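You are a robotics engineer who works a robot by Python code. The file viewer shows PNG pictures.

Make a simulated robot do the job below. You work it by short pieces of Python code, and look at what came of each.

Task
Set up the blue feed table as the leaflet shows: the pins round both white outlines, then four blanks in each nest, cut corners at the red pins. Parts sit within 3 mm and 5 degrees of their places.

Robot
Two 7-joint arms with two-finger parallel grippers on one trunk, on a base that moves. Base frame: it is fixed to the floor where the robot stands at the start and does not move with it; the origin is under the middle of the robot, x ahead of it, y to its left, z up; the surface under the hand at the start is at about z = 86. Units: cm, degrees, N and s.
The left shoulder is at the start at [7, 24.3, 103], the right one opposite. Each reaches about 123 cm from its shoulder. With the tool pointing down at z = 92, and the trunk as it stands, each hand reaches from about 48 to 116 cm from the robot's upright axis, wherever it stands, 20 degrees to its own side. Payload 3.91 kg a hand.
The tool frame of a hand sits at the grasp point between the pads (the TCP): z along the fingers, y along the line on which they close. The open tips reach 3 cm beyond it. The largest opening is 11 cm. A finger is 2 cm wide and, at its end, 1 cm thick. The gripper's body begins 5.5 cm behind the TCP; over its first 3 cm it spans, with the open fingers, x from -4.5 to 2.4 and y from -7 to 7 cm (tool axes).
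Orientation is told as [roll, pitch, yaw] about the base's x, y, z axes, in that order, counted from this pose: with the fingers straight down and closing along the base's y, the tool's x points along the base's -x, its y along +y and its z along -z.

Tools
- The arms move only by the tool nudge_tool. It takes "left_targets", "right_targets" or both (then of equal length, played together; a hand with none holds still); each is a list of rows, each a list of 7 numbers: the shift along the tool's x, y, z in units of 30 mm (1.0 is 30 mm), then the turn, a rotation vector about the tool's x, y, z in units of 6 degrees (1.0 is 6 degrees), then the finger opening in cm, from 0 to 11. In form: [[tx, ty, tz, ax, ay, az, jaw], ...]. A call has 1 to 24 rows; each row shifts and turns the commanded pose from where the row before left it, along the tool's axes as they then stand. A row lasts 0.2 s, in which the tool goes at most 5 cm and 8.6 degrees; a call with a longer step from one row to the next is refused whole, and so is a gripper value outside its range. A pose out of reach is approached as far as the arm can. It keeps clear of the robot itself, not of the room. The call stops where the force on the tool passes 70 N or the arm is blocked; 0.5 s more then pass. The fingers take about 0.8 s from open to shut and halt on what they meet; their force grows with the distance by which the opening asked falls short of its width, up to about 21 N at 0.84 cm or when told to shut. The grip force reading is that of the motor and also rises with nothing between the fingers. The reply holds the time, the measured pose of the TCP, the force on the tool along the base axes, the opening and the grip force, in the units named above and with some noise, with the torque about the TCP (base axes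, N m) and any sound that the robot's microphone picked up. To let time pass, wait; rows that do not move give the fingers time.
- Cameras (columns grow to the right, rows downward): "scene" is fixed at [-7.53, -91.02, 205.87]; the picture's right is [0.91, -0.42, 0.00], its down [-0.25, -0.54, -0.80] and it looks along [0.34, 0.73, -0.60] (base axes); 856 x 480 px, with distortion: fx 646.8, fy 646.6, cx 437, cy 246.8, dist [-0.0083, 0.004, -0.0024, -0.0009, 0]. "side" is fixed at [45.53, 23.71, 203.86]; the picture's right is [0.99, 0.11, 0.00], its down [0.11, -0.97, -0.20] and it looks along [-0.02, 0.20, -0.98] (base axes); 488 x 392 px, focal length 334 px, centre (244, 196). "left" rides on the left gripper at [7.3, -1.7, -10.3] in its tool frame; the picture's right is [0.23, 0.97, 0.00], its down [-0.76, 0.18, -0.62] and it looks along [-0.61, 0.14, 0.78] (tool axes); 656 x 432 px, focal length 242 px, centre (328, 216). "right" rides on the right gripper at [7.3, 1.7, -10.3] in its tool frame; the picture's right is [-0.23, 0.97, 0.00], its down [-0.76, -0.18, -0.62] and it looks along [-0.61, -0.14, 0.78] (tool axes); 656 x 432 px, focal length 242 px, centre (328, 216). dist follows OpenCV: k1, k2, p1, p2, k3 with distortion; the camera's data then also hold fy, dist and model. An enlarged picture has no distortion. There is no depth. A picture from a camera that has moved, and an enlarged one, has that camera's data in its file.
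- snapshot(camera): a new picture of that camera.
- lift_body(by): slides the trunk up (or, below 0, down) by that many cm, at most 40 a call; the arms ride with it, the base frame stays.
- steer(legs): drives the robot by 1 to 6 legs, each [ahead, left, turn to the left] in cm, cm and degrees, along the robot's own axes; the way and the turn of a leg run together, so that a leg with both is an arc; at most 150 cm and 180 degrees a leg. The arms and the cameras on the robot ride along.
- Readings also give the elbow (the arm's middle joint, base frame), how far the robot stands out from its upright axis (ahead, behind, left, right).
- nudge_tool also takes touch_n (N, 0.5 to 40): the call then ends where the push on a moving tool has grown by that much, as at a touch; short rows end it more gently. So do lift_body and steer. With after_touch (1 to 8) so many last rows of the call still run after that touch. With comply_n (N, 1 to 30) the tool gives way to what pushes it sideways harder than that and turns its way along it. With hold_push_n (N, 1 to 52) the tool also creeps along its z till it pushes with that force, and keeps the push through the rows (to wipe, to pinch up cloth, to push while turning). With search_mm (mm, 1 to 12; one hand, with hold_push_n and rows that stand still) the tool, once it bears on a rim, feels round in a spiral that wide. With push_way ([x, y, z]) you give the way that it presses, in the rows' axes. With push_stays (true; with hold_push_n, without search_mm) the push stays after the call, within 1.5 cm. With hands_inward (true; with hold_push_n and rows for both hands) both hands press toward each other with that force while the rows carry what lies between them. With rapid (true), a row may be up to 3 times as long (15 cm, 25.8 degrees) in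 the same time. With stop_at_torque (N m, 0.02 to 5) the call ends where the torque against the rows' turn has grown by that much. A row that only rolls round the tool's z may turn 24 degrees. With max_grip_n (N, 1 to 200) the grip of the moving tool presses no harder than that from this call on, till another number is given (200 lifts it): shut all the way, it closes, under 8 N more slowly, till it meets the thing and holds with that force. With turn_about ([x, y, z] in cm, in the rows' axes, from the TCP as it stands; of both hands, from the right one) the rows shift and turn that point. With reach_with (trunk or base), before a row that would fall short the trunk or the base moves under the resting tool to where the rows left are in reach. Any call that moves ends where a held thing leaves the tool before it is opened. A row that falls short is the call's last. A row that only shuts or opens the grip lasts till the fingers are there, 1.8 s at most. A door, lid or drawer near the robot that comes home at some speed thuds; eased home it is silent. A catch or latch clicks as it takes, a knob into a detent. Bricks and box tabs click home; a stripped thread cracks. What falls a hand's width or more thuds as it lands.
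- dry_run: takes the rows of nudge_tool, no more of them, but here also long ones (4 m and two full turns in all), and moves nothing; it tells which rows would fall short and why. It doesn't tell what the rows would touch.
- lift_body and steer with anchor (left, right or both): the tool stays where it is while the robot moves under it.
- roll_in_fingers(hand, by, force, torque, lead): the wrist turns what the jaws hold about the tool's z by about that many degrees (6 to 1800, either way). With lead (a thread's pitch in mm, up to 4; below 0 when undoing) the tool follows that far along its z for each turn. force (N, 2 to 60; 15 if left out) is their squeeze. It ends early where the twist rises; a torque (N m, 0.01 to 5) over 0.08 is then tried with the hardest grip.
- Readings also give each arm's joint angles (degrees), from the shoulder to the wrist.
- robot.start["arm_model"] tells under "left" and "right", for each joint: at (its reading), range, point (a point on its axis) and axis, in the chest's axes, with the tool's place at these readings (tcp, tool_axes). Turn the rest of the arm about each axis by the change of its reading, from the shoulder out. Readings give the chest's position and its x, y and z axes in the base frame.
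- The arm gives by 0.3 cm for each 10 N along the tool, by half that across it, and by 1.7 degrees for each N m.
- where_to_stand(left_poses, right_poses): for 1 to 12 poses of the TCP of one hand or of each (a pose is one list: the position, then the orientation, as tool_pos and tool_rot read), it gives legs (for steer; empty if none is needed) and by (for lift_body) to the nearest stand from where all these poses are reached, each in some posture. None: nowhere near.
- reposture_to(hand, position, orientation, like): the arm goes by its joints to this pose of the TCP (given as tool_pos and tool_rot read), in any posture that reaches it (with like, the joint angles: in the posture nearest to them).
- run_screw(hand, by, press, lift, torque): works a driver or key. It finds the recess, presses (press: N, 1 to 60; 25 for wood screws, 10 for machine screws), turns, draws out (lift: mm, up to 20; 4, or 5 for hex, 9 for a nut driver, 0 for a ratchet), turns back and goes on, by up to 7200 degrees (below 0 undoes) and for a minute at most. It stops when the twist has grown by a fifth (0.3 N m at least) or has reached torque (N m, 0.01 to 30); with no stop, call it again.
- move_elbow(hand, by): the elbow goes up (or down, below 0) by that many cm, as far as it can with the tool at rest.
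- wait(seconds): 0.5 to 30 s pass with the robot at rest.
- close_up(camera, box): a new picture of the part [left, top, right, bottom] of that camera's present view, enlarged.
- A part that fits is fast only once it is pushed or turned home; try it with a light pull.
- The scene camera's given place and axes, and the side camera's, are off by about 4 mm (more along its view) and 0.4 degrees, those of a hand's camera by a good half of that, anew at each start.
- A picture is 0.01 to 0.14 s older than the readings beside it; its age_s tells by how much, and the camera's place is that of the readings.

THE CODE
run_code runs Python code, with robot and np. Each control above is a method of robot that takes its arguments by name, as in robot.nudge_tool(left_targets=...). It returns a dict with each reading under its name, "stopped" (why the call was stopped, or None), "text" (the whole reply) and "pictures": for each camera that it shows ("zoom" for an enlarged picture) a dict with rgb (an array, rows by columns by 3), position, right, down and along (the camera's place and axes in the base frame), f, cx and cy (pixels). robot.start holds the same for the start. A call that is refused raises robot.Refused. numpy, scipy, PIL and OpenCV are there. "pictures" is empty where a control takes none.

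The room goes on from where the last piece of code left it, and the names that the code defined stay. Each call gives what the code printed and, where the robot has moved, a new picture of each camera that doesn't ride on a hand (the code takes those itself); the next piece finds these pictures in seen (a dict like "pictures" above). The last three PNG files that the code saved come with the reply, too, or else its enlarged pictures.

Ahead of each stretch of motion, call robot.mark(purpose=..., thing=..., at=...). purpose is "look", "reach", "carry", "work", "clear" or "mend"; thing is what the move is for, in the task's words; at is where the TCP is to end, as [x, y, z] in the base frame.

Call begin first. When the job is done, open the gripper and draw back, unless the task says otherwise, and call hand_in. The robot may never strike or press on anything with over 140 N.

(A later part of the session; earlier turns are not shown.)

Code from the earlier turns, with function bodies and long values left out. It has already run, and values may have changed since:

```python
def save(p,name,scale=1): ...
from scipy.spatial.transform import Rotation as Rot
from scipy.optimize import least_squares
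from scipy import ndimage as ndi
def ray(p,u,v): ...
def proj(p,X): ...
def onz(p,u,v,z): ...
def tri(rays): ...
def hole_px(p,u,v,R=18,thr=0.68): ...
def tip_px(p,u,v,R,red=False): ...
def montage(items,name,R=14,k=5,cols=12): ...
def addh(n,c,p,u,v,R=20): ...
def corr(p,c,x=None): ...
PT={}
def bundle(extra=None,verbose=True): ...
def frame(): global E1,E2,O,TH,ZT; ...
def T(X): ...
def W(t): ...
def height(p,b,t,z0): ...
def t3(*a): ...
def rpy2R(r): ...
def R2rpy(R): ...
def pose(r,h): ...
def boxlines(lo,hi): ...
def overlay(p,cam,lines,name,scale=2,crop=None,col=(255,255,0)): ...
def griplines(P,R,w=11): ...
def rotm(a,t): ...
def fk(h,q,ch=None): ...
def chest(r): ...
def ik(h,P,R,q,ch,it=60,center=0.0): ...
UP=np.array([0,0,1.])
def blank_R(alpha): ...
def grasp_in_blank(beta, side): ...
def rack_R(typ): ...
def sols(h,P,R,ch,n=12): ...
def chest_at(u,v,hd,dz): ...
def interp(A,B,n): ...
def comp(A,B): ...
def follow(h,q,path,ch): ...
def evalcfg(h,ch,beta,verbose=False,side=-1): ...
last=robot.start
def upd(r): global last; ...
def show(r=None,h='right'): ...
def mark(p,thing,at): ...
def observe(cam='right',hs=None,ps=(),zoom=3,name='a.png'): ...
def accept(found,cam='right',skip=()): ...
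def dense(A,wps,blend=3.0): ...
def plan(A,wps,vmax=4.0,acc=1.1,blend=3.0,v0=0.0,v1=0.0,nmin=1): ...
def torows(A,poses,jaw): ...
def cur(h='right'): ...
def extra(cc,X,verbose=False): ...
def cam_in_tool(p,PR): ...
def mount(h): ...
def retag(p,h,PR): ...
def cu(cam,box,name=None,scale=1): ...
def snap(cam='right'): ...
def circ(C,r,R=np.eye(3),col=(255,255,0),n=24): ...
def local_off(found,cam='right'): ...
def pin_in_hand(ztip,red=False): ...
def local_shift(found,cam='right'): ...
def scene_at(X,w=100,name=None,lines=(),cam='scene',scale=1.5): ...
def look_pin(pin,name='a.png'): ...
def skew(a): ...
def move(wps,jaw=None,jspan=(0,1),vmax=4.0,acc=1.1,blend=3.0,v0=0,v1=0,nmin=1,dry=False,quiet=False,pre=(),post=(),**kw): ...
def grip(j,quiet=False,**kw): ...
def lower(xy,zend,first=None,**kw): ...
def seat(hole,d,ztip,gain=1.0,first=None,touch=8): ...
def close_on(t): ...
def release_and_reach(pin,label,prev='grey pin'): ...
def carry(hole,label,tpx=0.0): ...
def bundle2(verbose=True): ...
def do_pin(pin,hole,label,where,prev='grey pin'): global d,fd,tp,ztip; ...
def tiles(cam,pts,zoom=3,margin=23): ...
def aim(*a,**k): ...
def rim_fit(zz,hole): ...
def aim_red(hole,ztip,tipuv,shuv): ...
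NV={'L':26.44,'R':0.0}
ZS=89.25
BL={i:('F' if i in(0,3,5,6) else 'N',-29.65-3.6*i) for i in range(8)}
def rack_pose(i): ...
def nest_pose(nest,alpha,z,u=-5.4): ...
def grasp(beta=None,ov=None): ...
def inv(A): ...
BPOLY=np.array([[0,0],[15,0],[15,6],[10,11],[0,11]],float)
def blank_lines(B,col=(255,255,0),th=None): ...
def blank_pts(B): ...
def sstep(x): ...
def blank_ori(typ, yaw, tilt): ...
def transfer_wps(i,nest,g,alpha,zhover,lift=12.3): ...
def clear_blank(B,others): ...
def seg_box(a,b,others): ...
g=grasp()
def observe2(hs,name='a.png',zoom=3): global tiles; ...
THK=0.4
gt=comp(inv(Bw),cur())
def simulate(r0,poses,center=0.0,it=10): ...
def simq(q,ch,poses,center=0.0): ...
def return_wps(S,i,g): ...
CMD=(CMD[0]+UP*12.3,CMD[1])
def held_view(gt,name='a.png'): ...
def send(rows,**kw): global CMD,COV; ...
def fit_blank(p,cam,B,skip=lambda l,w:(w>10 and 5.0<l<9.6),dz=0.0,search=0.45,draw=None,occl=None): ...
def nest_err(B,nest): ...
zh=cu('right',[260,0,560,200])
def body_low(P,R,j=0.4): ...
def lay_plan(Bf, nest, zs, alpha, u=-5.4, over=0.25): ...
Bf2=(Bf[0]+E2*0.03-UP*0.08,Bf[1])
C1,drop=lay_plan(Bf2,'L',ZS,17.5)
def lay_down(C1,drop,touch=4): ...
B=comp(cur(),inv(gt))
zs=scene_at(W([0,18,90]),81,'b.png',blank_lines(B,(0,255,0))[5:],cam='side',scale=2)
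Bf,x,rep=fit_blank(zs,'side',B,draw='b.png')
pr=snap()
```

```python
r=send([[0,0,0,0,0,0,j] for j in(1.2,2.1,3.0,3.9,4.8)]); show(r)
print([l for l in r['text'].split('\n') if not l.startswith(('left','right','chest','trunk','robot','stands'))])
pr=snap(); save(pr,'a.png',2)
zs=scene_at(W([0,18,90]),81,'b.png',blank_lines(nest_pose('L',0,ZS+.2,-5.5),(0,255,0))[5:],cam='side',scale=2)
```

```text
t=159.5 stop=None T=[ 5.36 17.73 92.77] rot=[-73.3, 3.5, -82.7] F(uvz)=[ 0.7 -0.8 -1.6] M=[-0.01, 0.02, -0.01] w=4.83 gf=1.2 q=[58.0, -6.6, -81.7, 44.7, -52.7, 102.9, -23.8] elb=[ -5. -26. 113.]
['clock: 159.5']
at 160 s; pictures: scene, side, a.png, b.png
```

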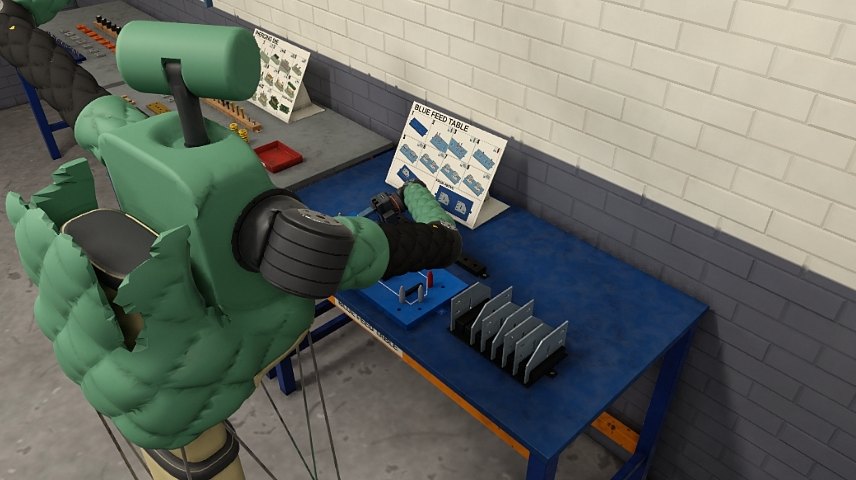

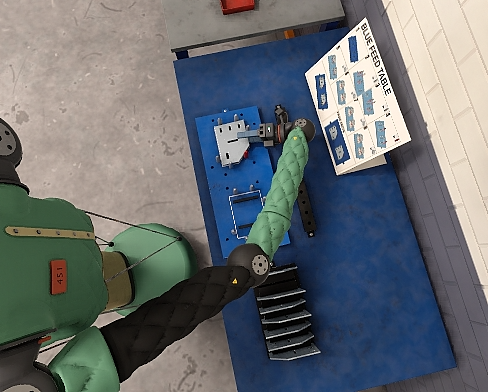

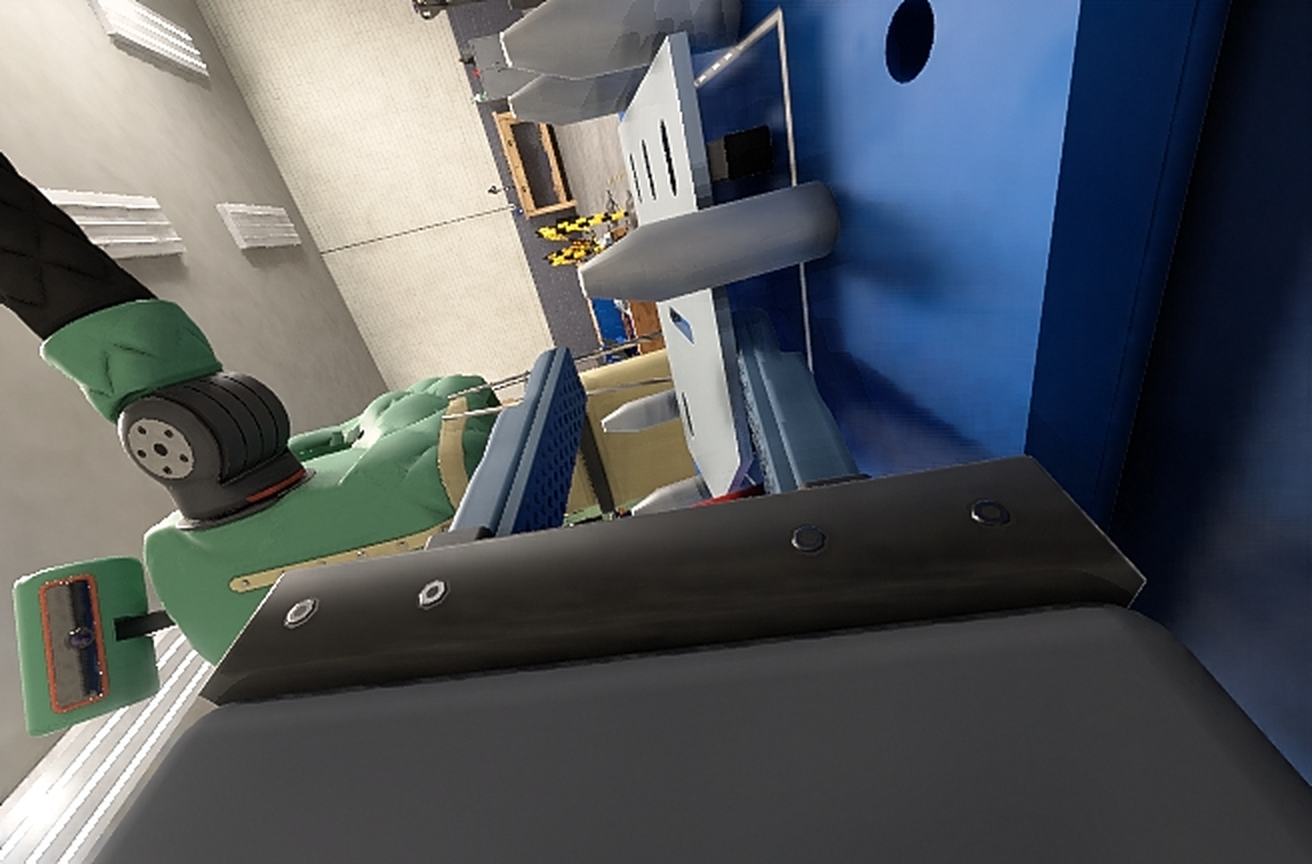

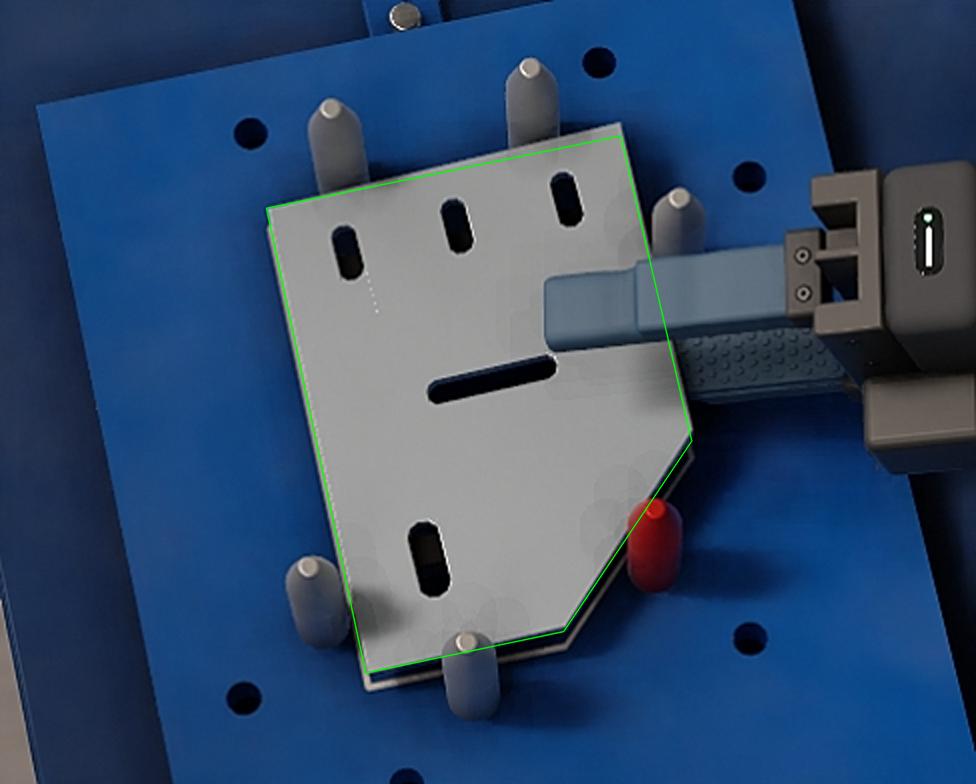

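```python
def withdraw(label,dist=3.5):
    P,R=CMD; h=-R[:,2]*[1,1,0]; h/=np.linalg.norm(h)
    mark('clear',label,P+h*dist)
    r=move([(P+h*dist,R)],vmax=0.7,acc=0.6,touch_n=15)
    s=[l for l in r['text'].split('\n') if not l.startswith(('left','right','chest','trunk','robot','stands','clock'))]
    if s: print(s)
    return r
def check_nest(nest,k,name='b.png'):
    B=nest_pose(nest,0,ZS+THK/2+THK*k,-5.5)
    zs=scene_at(W([0,NV[nest]-8.4,90]),81,None,cam='side',scale=2)
    Bf,x,rep=fit_blank(zs,'side',B,skip=lambda l,w:False,search=0.3,draw=name); print('in nest: du,dv,yaw',x.round(2),rep)
    return x
withdraw('blank 1'); check_nest('L',0); pr=snap(); overlay(pr,'right',blank_lines(nest_pose('L',0,ZS+.2,-5.5),(0,255,0)),'a.png',2);
```

```text
t=161.5 stop=None T=[ 8.84 16.91 92.77] rot=[-73.2, 3.7, -82.6] F(uvz)=[-0.2 -0.7 -0.5] M=[0.0, 0.01, 0.0] w=4.78 gf=0.0 q=[59.6, -9.1, -81.6, 36.6, -52.9, 106.9, -27.8] elb=[ -5. -24. 115.]
   track err (array([ 0.12,  0.12, -0.01]), array([ 0.1 , -0.17,  0.12]))
in nest: du,dv,yaw [0.17 0.01 0.1 ] [(35, 0.0), (12, 0.04), (15, 0.02), (22, 0.0), (25, 0.01)]
at 162 s; pictures: scene, side, b.png, a.png
```

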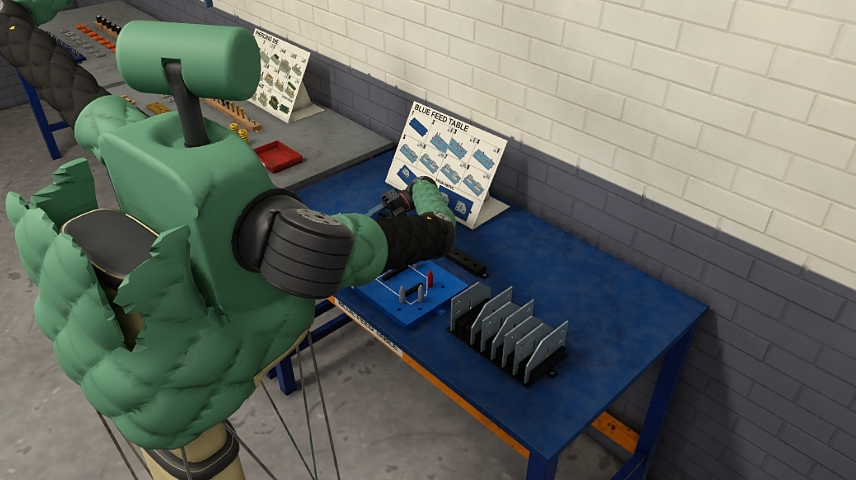

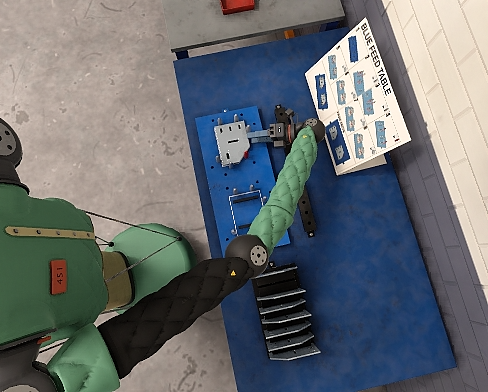

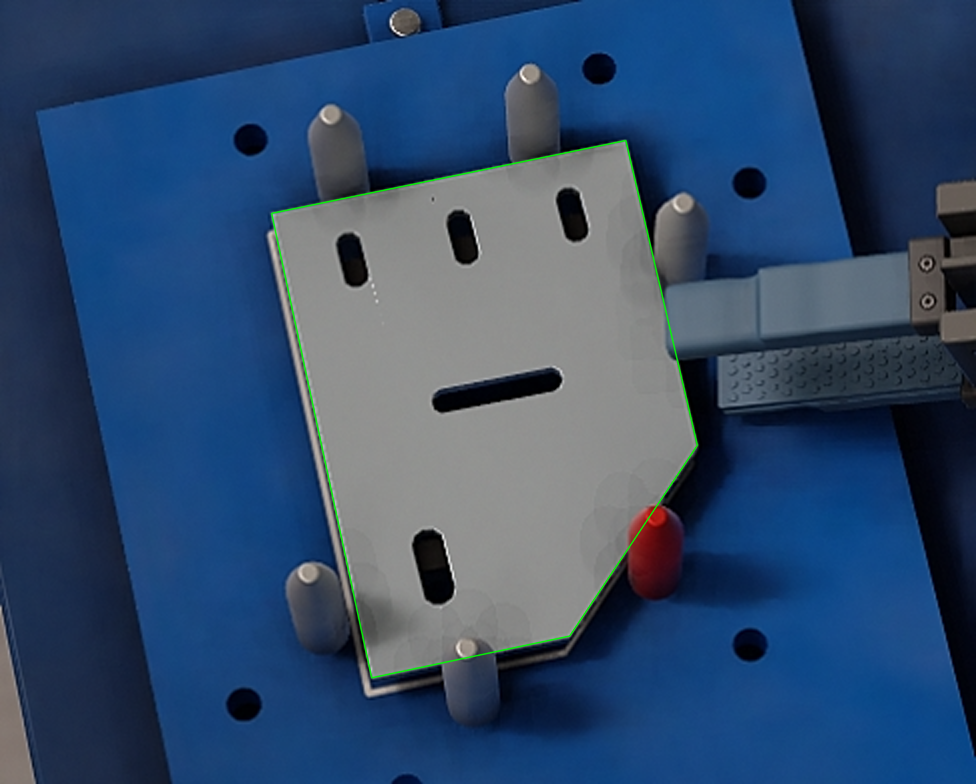

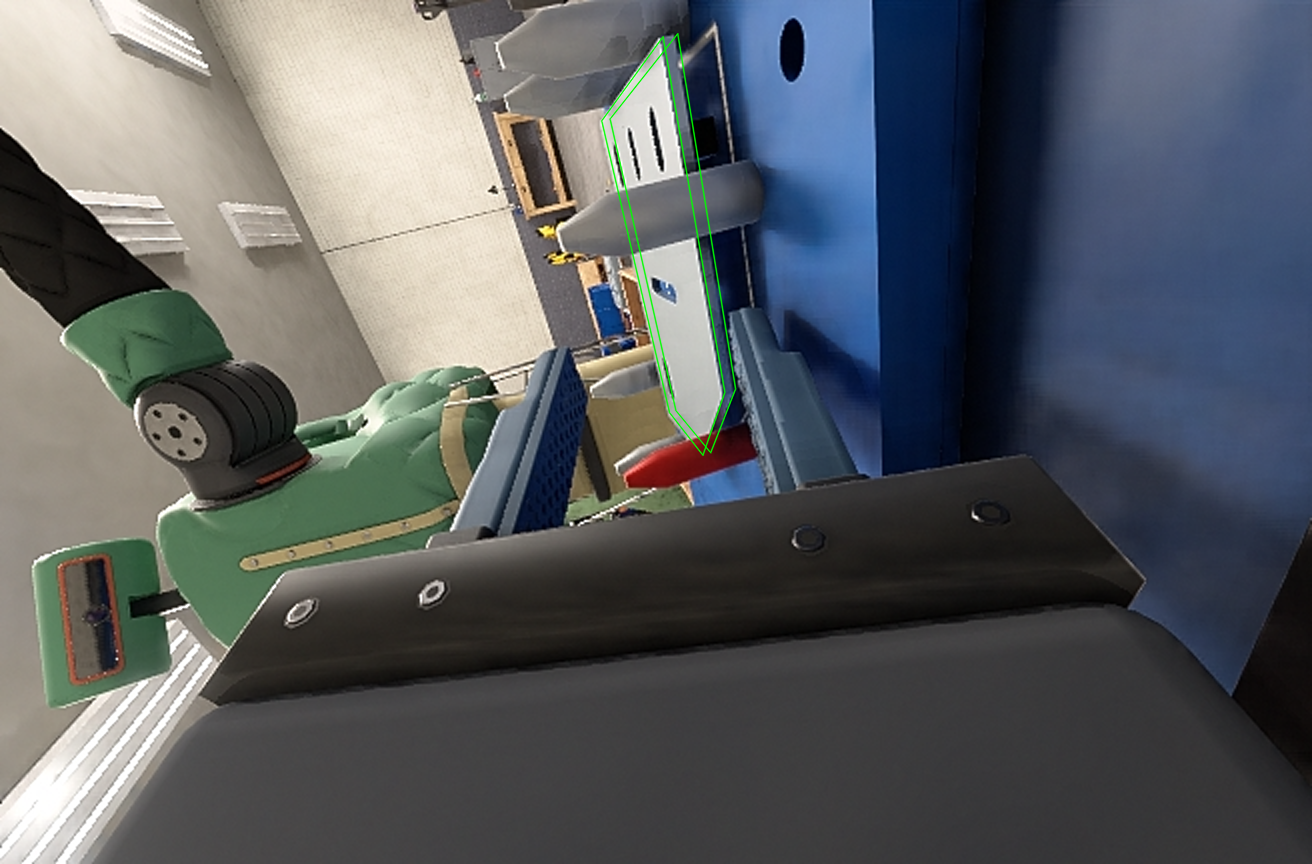

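```python
def return_wps(S,i,g):
    A=comp(rack_pose(i),g); typ=BL[i][0]; top=A[0]+UP*7.0
    Rb=S[1]@g[1].T; a0=np.degrees(np.arcsin(Rb[2,1])); a1=a0+9; p0=np.array([*(S[0]+E1*0.3)[:2],99.5])
    wps=[(p0,blank_ori(typ,1,a1)@g[1],3.5)]
    for s in np.linspace(0,1,11)[1:-1]:
        r_=1-s; yaw=sstep(r_/0.85) if typ=='F' else sstep(r_/0.92); tl=0.5*sstep((r_-0.1)/0.9)+0.5*np.clip((r_-0.1)/0.9,0,1) if typ=='F' else 0.5*sstep(r_)+0.5*r_
        R=blank_ori(typ,yaw,90+(a1-90)*tl)@g[1]; e=sstep(s)*0.5+0.5*s; p=p0+(top-p0)*e; p[2]=p0[2]+(top[2]-p0[2])*np.sin(min(1,s/0.5)*np.pi/2)
        wps.append((p,R,3.0))
    return wps+[(top,A[1],2.5),A]
REST=[0,2,3,4,5,6,7]
def check_path(wps,vmax,acc,rest):
    ps=plan(CMD,wps,vmax,acc); o=simulate(last,ps,0,12)
    m=min(x[2]-10*x[1] for x in o); c=min(min(seg_box(x[3][3],x[3][5],rest),seg_box(x[3][1],x[3][3],rest)) for x in o)
    txt=move(wps,vmax=vmax,acc=acc,dry=True)['text']; print(f'joint margin {m:.0f}, arm axis to rack {c:.1f};',txt)
    return m>3 and c>6.5 and txt.startswith('every row')
def reach_blank(i,label):
    wps=return_wps(CMD,i,g)
    if not check_path(wps,4.5,1.15,REST): print('path not run'); return False
    mark('reach',label,wps[-1][0]); r=move(wps,jaw=2.1,jspan=(0.2,0.6),vmax=4.5,acc=1.15)
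    pr=snap(); P,R=cur(); overlay(pr,'right',blank_lines(rack_pose(i),(0,255,0)),'a.png',1.5)
    e=T(P)-T(wps[-1][0]); print('landing',e.round(2))
    return r['stopped'] is None and np.abs(e).max()<0.45 and np.linalg.norm(r['right_wrist_force'])<4
ok=reach_blank(2,'blank 2 for the right nest')
```

```text
22 rows
joint margin 9, arm axis to rack 18.3; every row is in reach
t=166.5 stop=None T=[  3.8  -36.81  97.8 ] rot=[0.0, 12.1, -161.4] F(uvz)=[-0.6  0.2 -0.2] M=[0.01, -0.01, 0.0] w=2.16 gf=0.0 q=[67.4, 60.4, -94.5, 125.7, -126.0, 74.1, 77.4] elb=[-17. -83. 129.]
   track err (array([0.  , 0.04, 0.01]), array([ 0.03, -0.09, -0.1 ]))
landing [0.   0.04 0.01]
at 166 s; pictures: scene, side, a.png
```

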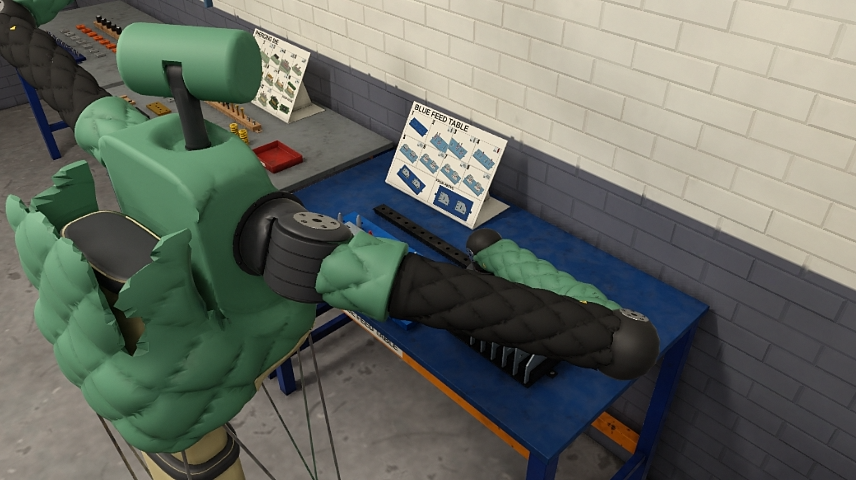

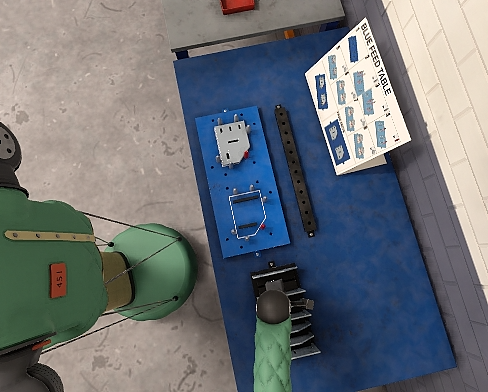

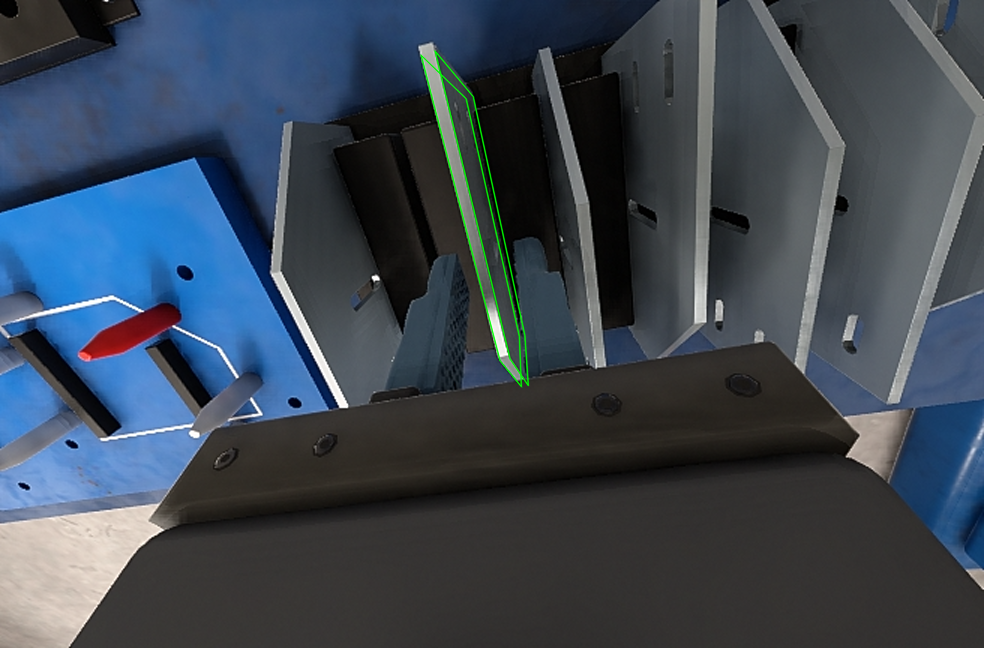

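```python
HOFF={'L':np.array([-0.2,-0.1]),'R':np.array([-0.15,-0.05])}; ALPHA=18.0
gN=(np.array([7.79,11.46,0.0]),g[1])
def carry_blank(i,nest,k,label):
    global REST,Bf,GH
    grip(0)
    if not 0.25<last['right_grip_width']<0.5: print('bad grip'); return False
    if i in REST: REST.remove(i)
    GH=gN if BL[i][0]=='N' else g
    A,wps=transfer_wps(i,nest,GH,ALPHA-0.3,95.0)
    off=HOFF[nest][0]*E1+HOFF[nest][1]*E2
    wps=[(CMD[0]+UP*10.8,CMD[1],2.0)]+[(w[0]+off*(n+1)/len(wps[1:]),)+tuple(w[1:]) for n,w in enumerate(wps[1:])]
    end=(wps[-1][0]-UP*(95-ZS-THK*k),wps[-1][1])
    o=simulate(last,plan(CMD,wps,4.5,1.15)+[end],0,12)[-1]; c=seg_box(o[3][3],o[3][5],REST); print('at the lay pose: forearm axis to rack',round(c,1),'elbow',T(o[3][3]).round(0))
    if not check_path(wps,4.5,1.15,REST) or c<6.5: print('path not run'); return False
    mark('carry',label,end[0]); r=move(wps,vmax=4.5,acc=1.15)
    return r['stopped'] is None and measure_hover(nest)
def measure_hover(nest):
    global Bf
    B=comp(cur(),inv(GH)); zs=scene_at(W([0,NV[nest]-8.4,93]),81,None,cam='side')
    Bf,x,rep=fit_blank(zs,'side',B,draw='b.png'); print('fit',x.round(2),rep); print('front u, v err, z, yaw, tilt, roll:',nest_err(Bf,nest).round(2))
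    pr=snap(); overlay(pr,'right',blank_lines(B,(0,255,0)),'a.png',1.5)
    return True
ok=carry_blank(2,'R',0,'blank 2 to the right nest')
```

```text
t=167.2 stop=None T=[  3.84 -36.79  97.78] rot=[-0.1, 12.0, -161.2] F(uvz)=[-0.  -0.1 -0.2] M=[-0.01, 0.02, 0.05] w=0.4 gf=21.2 q=[67.4, 60.3, -94.5, 125.7, -126.0, 74.2, 77.4] elb=[-17. -83. 129.]
at the lay pose: forearm axis to rack 7.7 elbow [ -3. -53. 114.]
22 rows
joint margin 13, arm axis to rack 11.9; every row is in reach
t=172.1 stop=None T=[ 5.39 -8.77 98.31] rot=[-72.3, 3.8, -82.9] F(uvz)=[ 0.6  0.1 -5.2] M=[0.04, -0.25, 0.0] w=0.4 gf=20.8 q=[60.8, 24.2, -85.0, 79.6, -45.8, 99.9, -20.1] elb=[ -3. -55. 116.]
   track err (array([ 0.02, -0.01, -0.17]), array([ 0.22, -0.34, -0.18]))
fit [ 0.07 -0.01  0.16] [(35, -0.01), (13, 0.0), (15, -0.02), (12, -0.03), (25, -0.01)]
front u, v err, z, yaw, tilt, roll: [-5.43 -0.05 94.75 -0.02 18.09 -0.1 ]
at 172 s; pictures: scene, side, b.png, a.png
```

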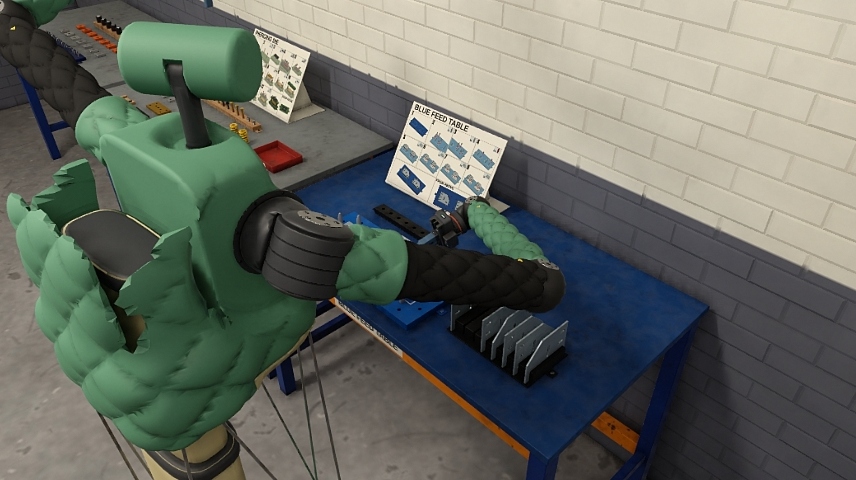

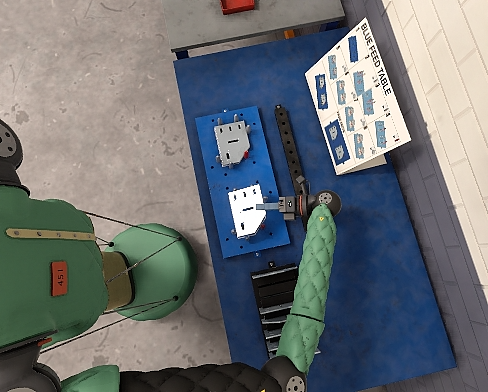

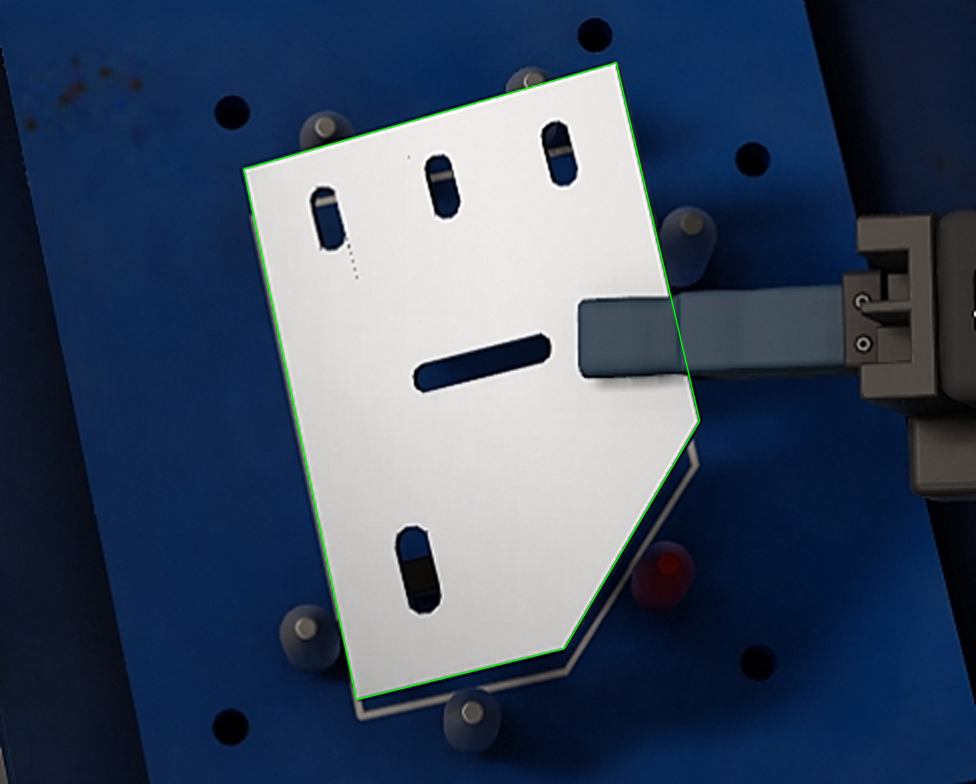

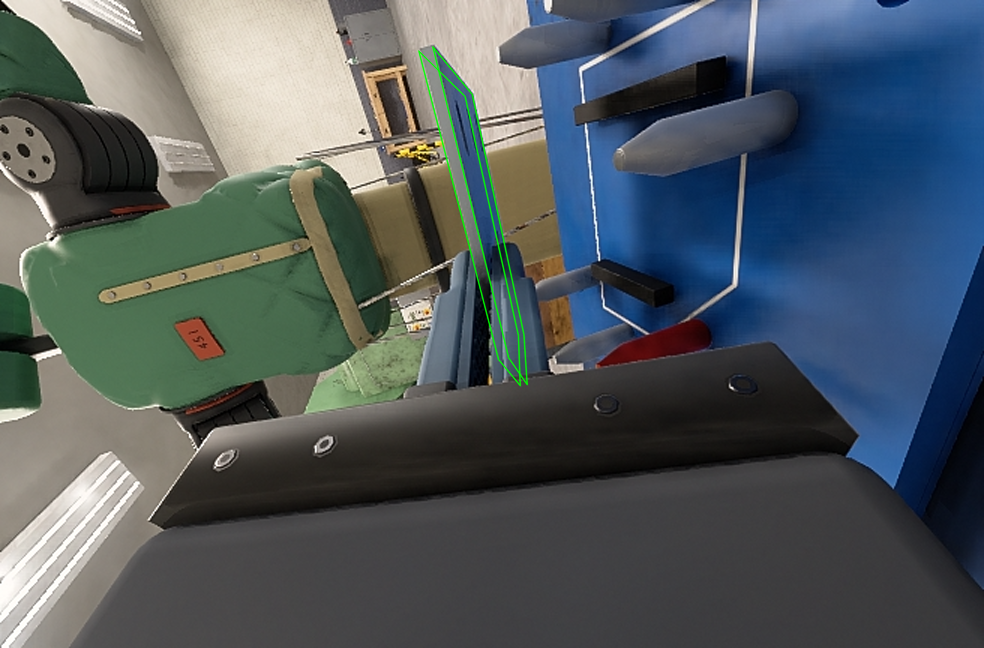

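```python
def lay(nest,k):
    zs=ZS+THK*k-(0.3 if k==0 else 0)
    e=nest_err(Bf,nest); C1,drop=lay_plan(Bf,nest,zs,e[4] if abs(e[4]-ALPHA)<0.8 else ALPHA,over=0.1)
    r=lay_down(C1,drop,touch=4)
    B=comp(cur(),inv(GH)); z=nest_err(B,nest)[2]; print('front edge z',round(z,2),'rest',round(zs+THK/2,2))
    return z<zs+THK/2+0.4
def let_down(nest,k,label,gamma=30.0,jend=3.2):
    P,R=CMD; Pm,Rm=cur(); zerr=np.clip((Pm-P)[2],-0.25,0.25)*0.6
    C0=P+R@np.array([0,0.2,0.5]); a0=np.degrees(np.arcsin((R@GH[1].T)[2,1]))
    qz=ZS+THK*k+(0.3 if k==0 else 1.25); cz=qz+2.5*np.sin(np.radians(gamma))*0.98-zerr
    zs=ZS+THK*k; h0=C0[2]+zerr-zs
    ps=[];js=[]; n=4
    for s in sstep(np.linspace(0,1,n+2)[1:-1]*0.8+0.2*np.linspace(0,1,n+2)[1:-1])[:-1].tolist()+[1.0]:
        j=1.3+(jend-1.3)*s; z=(C0[2]-0.43)+(cz-(C0[2]-0.43))*s; h=z+zerr-zs
        C=np.array([*(C0+E1*(np.sqrt(121-h*h)-np.sqrt(121-h0*h0)))[:2],z])
        Rs=Rot.from_rotvec(-E2*np.radians((gamma-a0)*s)).as_matrix()@R
        ps.append((C-Rs@np.array([0,j/2,0.5]),Rs)); js.append(j)
    hd=-Rs[:,2]*[1,1,0]; hd/=np.linalg.norm(hd); Pe=ps[-1][0]
    for x in(0.4,1.0,1.7,2.4,3.0,3.35): ps.append((Pe+hd*x,Rs)); js.append(jend)
    print('finger/body lows',body_low(*ps[n-1],jend)[[0,4,5]].round(2).tolist())
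    mark('clear',label,ps[-1][0])
    r=send([[0,0,0,0,0,0,1.3]]+torows(CMD,ps,js)); show(r)
    s=[l for l in r['text'].split('\n') if not l.startswith(('left','right','chest','trunk','robot','stands','clock'))]
    if s: print(s)
    x=check_nest(nest,k); pr=snap(); overlay(pr,'right',blank_lines(nest_pose(nest,0,ZS+THK*k+.2,-5.5),(0,255,0)),'a.png',1.5)
    return x
ok=lay('R',0)
if ok: x=let_down('R',0,'blank 2')
```

```text
t=175.0 stop=None T=[ 5.46 -8.79 92.75] rot=[-73.2, 3.7, -82.9] F(uvz)=[ 0.2  0.3 -2.6] M=[0.06, -0.03, 0.0] w=0.4 gf=21.1 q=[58.2, 22.1, -86.0, 73.9, -48.0, 100.7, -24.3] elb=[ -4. -53. 114.]
front edge z 89.36 rest 89.15
finger/body lows [[11.96, -12.2, 90.11], [3.56, -9.07, 88.6], [3.92, -7.11, 88.81]]
t=178.1 stop=None T=[ 8.35 -9.55 92.34] rot=[-60.9, 6.1, -81.7] F(uvz)=[0.1 0.5 0.2] M=[-0.01, -0.02, -0.02] w=3.26 gf=0.0 q=[61.1, 23.3, -87.1, 75.4, -56.4, 95.8, -27.8] elb=[ -3. -54. 117.]
in nest: du,dv,yaw [-0.08 -0.05 -0.27] [(35, 0.03), (13, 0.01), (15, 0.03), (19, 0.03), (25, 0.01)]
at 178 s; pictures: scene, side, b.png, a.png
```

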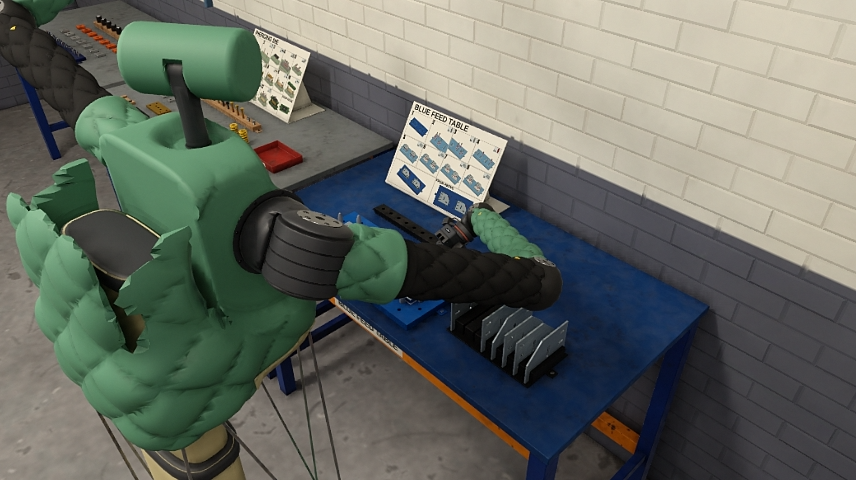

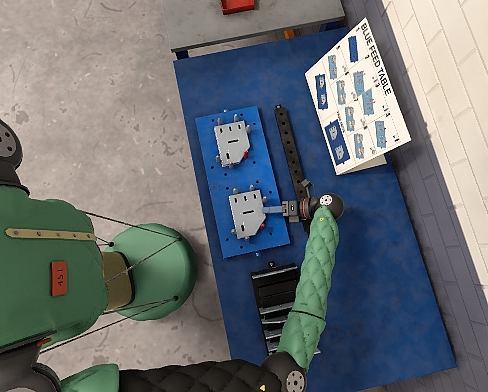

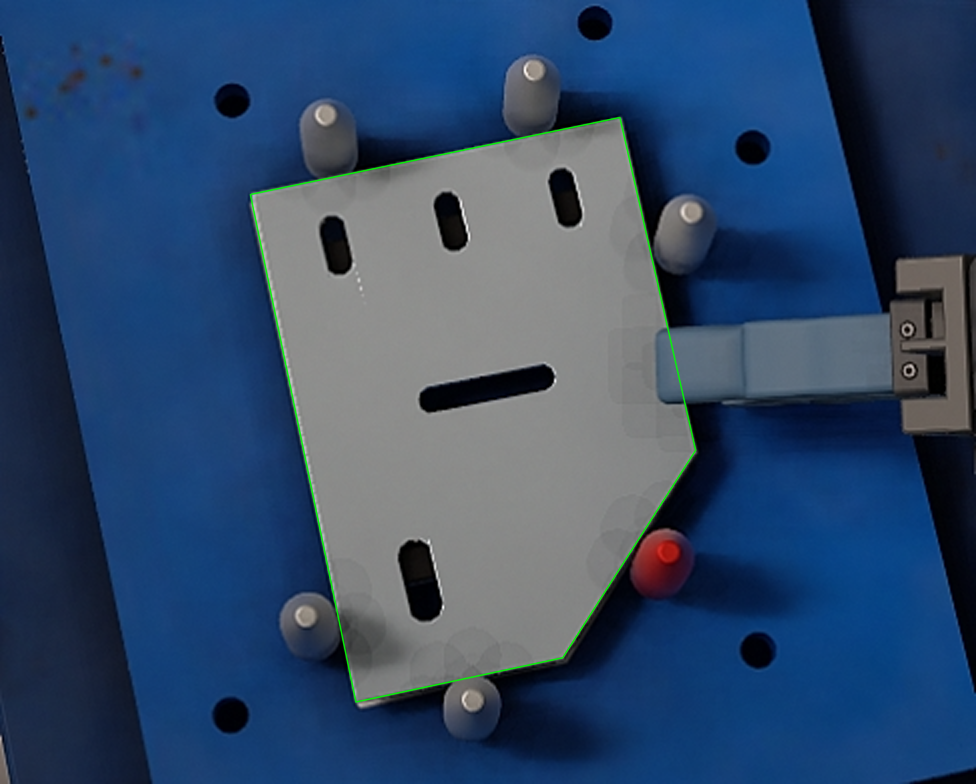

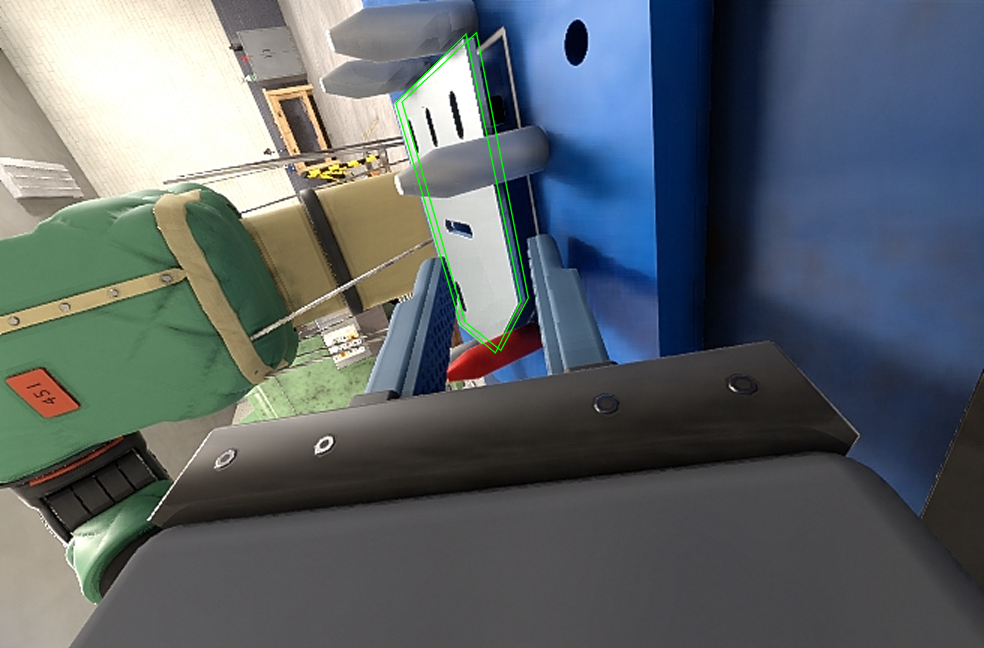

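```python
ZS=89.3
ok=reach_blank(0,'blank 3 for the left nest')
```

```text
21 rows
joint margin 20, arm axis to rack 11.2; every row is in reach
t=182.7 stop=None T=[  4.14 -29.67  97.59] rot=[0.1, 11.9, 18.7] F(uvz)=[-0.1 -0.1 -0.1] M=[0.0, -0.04, 0.02] w=2.15 gf=0.1 q=[69.2, 49.6, -92.7, 114.5, -99.1, 82.4, -108.6] elb=[-10. -76. 127.]
   track err (array([-0.07, -0.02, -0.2 ]), array([ 0.12, -0.06, -0.02]))
landing [-0.07 -0.02 -0.2 ]
at 183 s; pictures: scene, side, a.png
```

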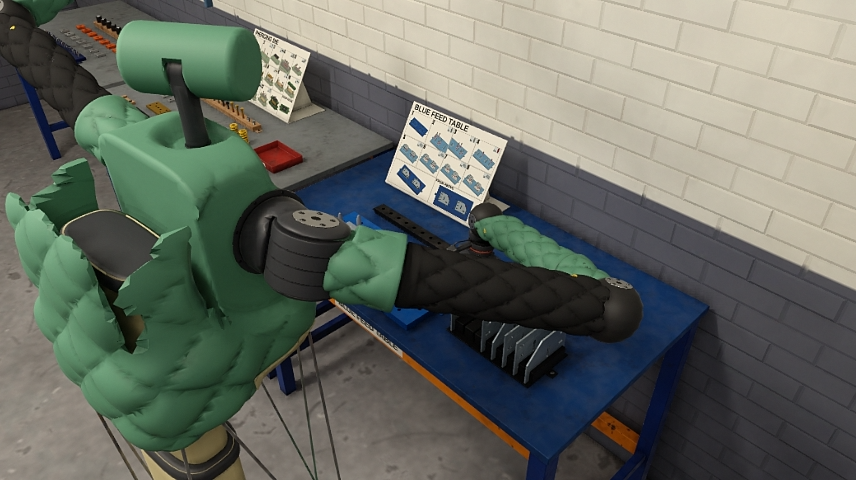

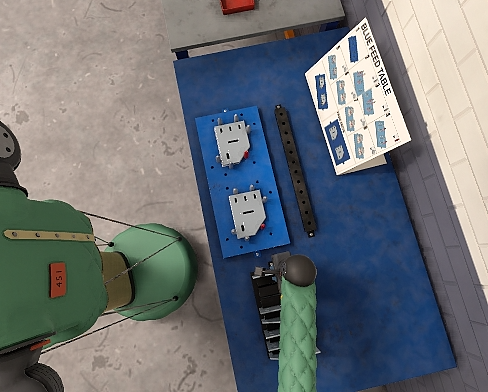

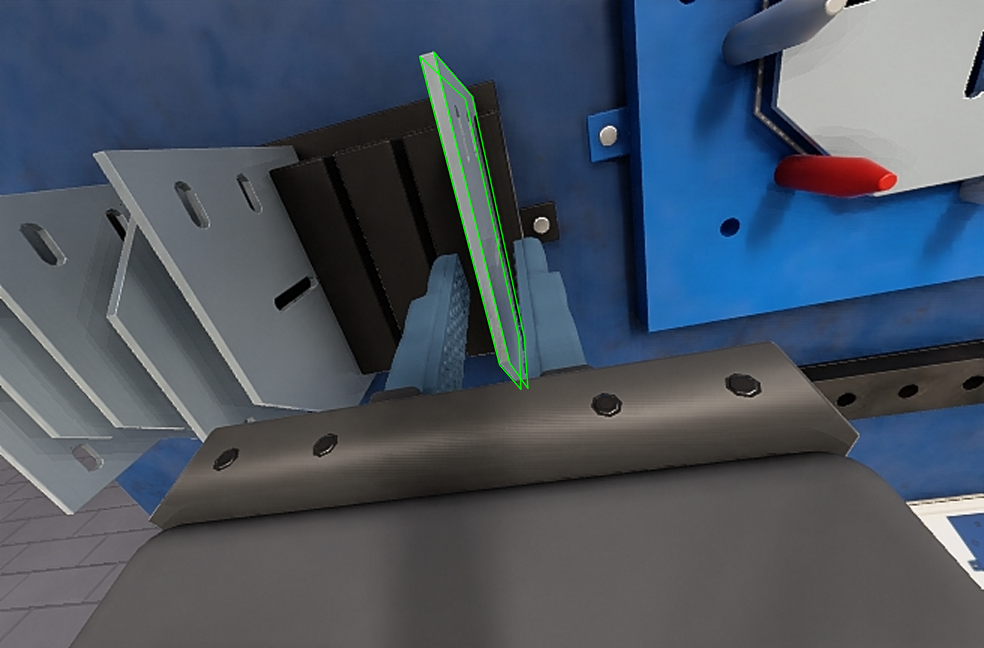

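```python
def carry_blank(i,nest,k,label):
    global REST,Bf,GH
    p0=comp(inv(rack_pose(i)),cur())[0]
    grip(0)
    if not 0.25<last['right_grip_width']<0.5: print('bad grip'); return False
    if i in REST: REST.remove(i)
    p1=comp(inv(rack_pose(i)),cur())[0]; p=(p0+p1+g[0])/3*[1,1,0]+([0.09,0,0] if BL[i][0]=='N' else [0,0,0]); GH=(p,g[1]); print('grip in blank',p.round(2))
    A,wps=transfer_wps(i,nest,GH,ALPHA-0.3,95.0)
    off=HOFF[nest][0]*E1+HOFF[nest][1]*E2
    wps=[(CMD[0]+UP*10.8,CMD[1],2.0)]+[(w[0]+off*(n+1)/len(wps[1:]),)+tuple(w[1:]) for n,w in enumerate(wps[1:])]
    end=(wps[-1][0]-UP*(95-ZS-THK*k),wps[-1][1])
    acc=1.15; vm=4.5
    while len(plan(CMD,wps,vm,acc))>24: acc+=0.1; vm=min(4.65,vm+0.05)
    o=simulate(last,plan(CMD,wps,vm,acc)+[end],0,12)[-1]; c=seg_box(o[3][3],o[3][5],REST); print('at the lay pose: forearm axis to rack',round(c,1),'elbow',T(o[3][3]).round(0))
    if not check_path(wps,vm,acc,REST) or c<6.5: print('path not run'); return False
    mark('carry',label,end[0]); r=move(wps,vmax=vm,acc=acc)
    return r['stopped'] is None and measure_hover(nest)
HOFF={'L':np.array([-0.15,-0.08]),'R':np.array([-0.1,-0.02])}
ok=carry_blank(0,'L',1,'blank 3 to the left nest')
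```

```text
t=183.7 stop=None T=[  4.17 -29.63  97.57] rot=[0.0, 12.0, 18.7] F(uvz)=[ 0.2 -0.3  0.2] M=[-0.03, -0.03, -0.02] w=0.37 gf=21.1 q=[69.2, 49.5, -92.7, 114.4, -99.1, 82.5, -108.6] elb=[-10. -76. 128.]
grip in blank [ 7.67 11.35  0.  ]
at the lay pose: forearm axis to rack 22.5 elbow [ -4. -26. 115.]
23 rows
joint margin 15, arm axis to rack 21.1; every row is in reach
t=188.8 stop=None T=[ 5.18 17.84 98.35] rot=[-72.4, 3.7, -82.6] F(uvz)=[-0.8  0.4 -4.8] M=[0.07, -0.27, 0.02] w=0.39 gf=21.0 q=[62.5, -3.4, -85.1, 53.0, -46.6, 99.2, -19.5] elb=[ -3. -29. 117.]
   track err (array([-0.09,  0.08, -0.1 ]), array([ 0.11, -0.25,  0.13]))
fit [ 0.11 -0.04 -0.07] [(35, -0.0), (13, 0.0), (15, -0.0), (12, -0.01), (25, 0.0)]
front u, v err, z, yaw, tilt, roll: [-5.51 -0.06 94.85  0.06 17.97 -0.02]
at 189 s; pictures: scene, side, b.png, a.png
```

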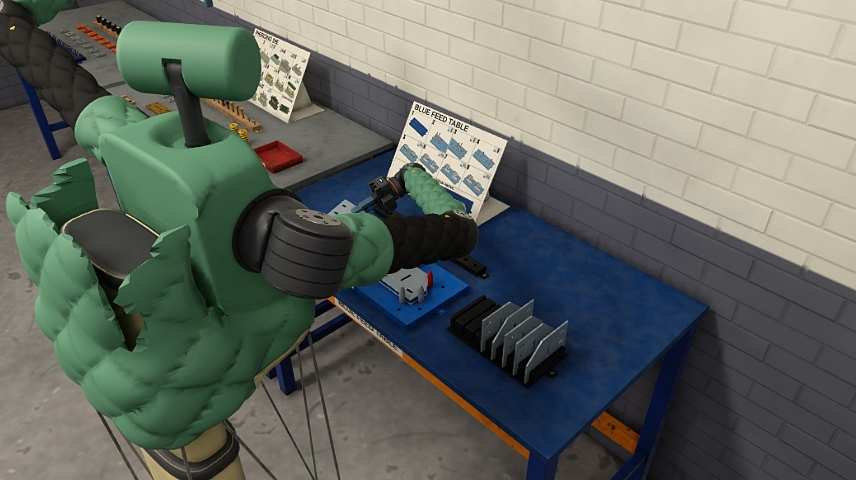

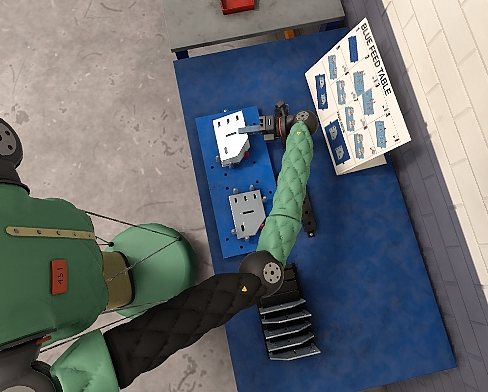

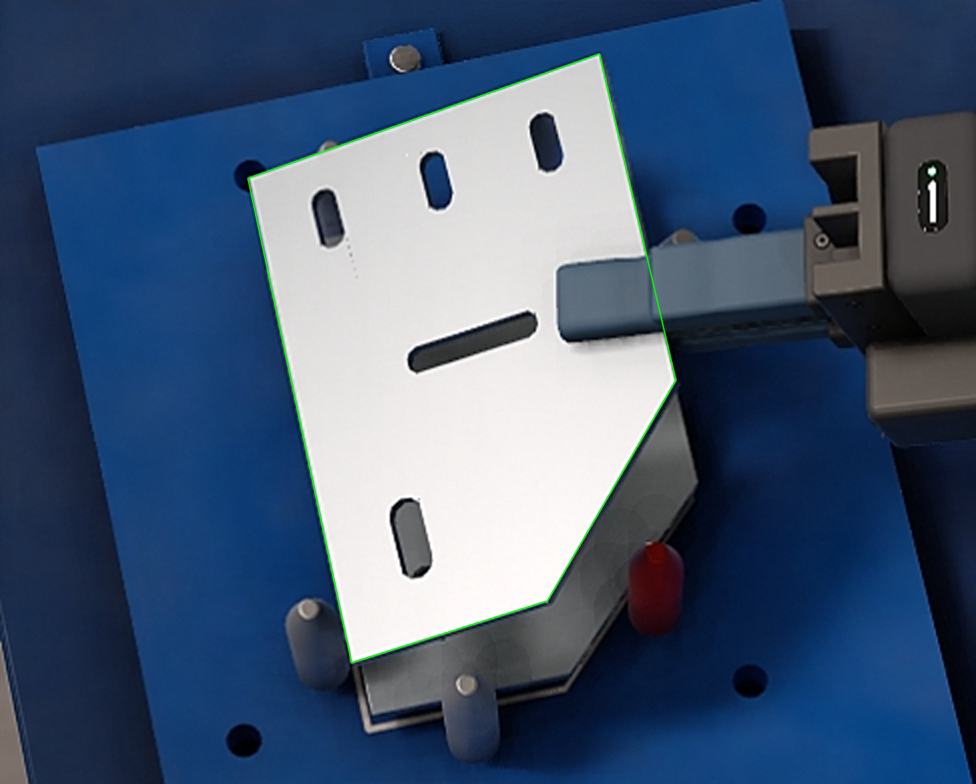

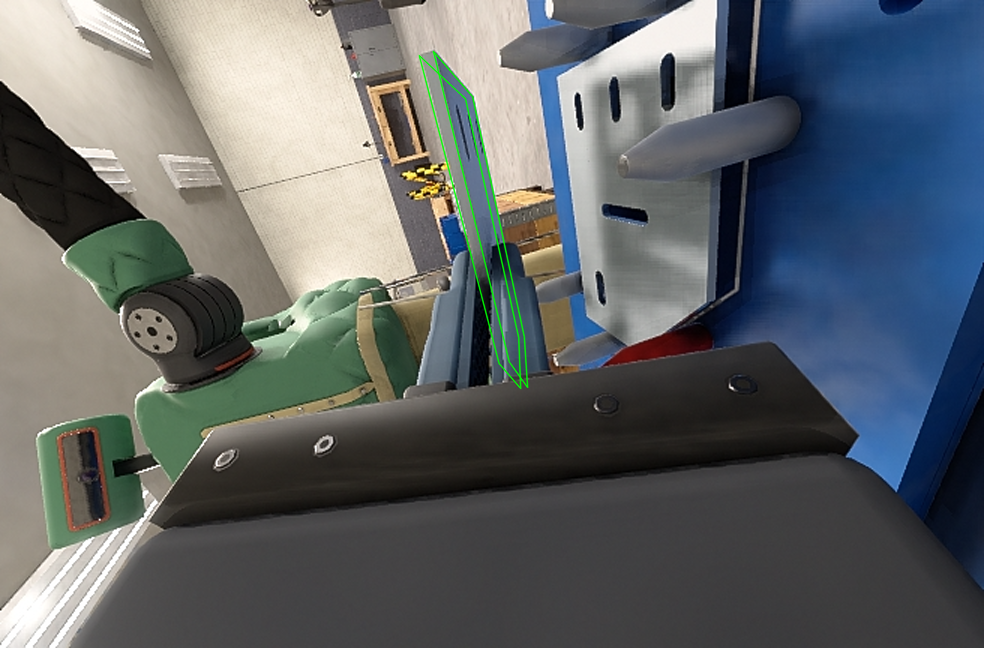

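```python
ok=lay('L',1)
if ok: x=let_down('L',1,'blank 3')
```

```text
t=191.5 stop=None T=[ 5.5  17.73 93.43] rot=[-72.8, 3.5, -82.7] F(uvz)=[ 0.5 -0.7 -2.8] M=[0.02, -0.06, 0.0] w=0.39 gf=21.1 q=[60.3, -6.1, -86.2, 45.6, -48.1, 101.0, -24.4] elb=[ -4. -26. 115.]
front edge z 90.01 rest 89.9
finger/body lows [[11.81, 14.32, 91.47], [3.42, 17.46, 89.97], [3.78, 19.42, 90.17]]
t=194.4 stop=None T=[ 8.1  17.18 93.71] rot=[-60.8, 5.9, -81.6] F(uvz)=[ 0.1 -0.7 -0.2] M=[0.02, -0.02, -0.01] w=3.19 gf=0.0 q=[63.6, -4.0, -88.1, 49.5, -54.8, 95.2, -26.6] elb=[ -2. -28. 117.]
in nest: du,dv,yaw [ 0.12 -0.14 -1.45] [(29, 0.01), (13, 0.01), (15, 0.01), (17, 0.0), (25, 0.01)]
at 194 s; pictures: scene, side, b.png, a.png
```

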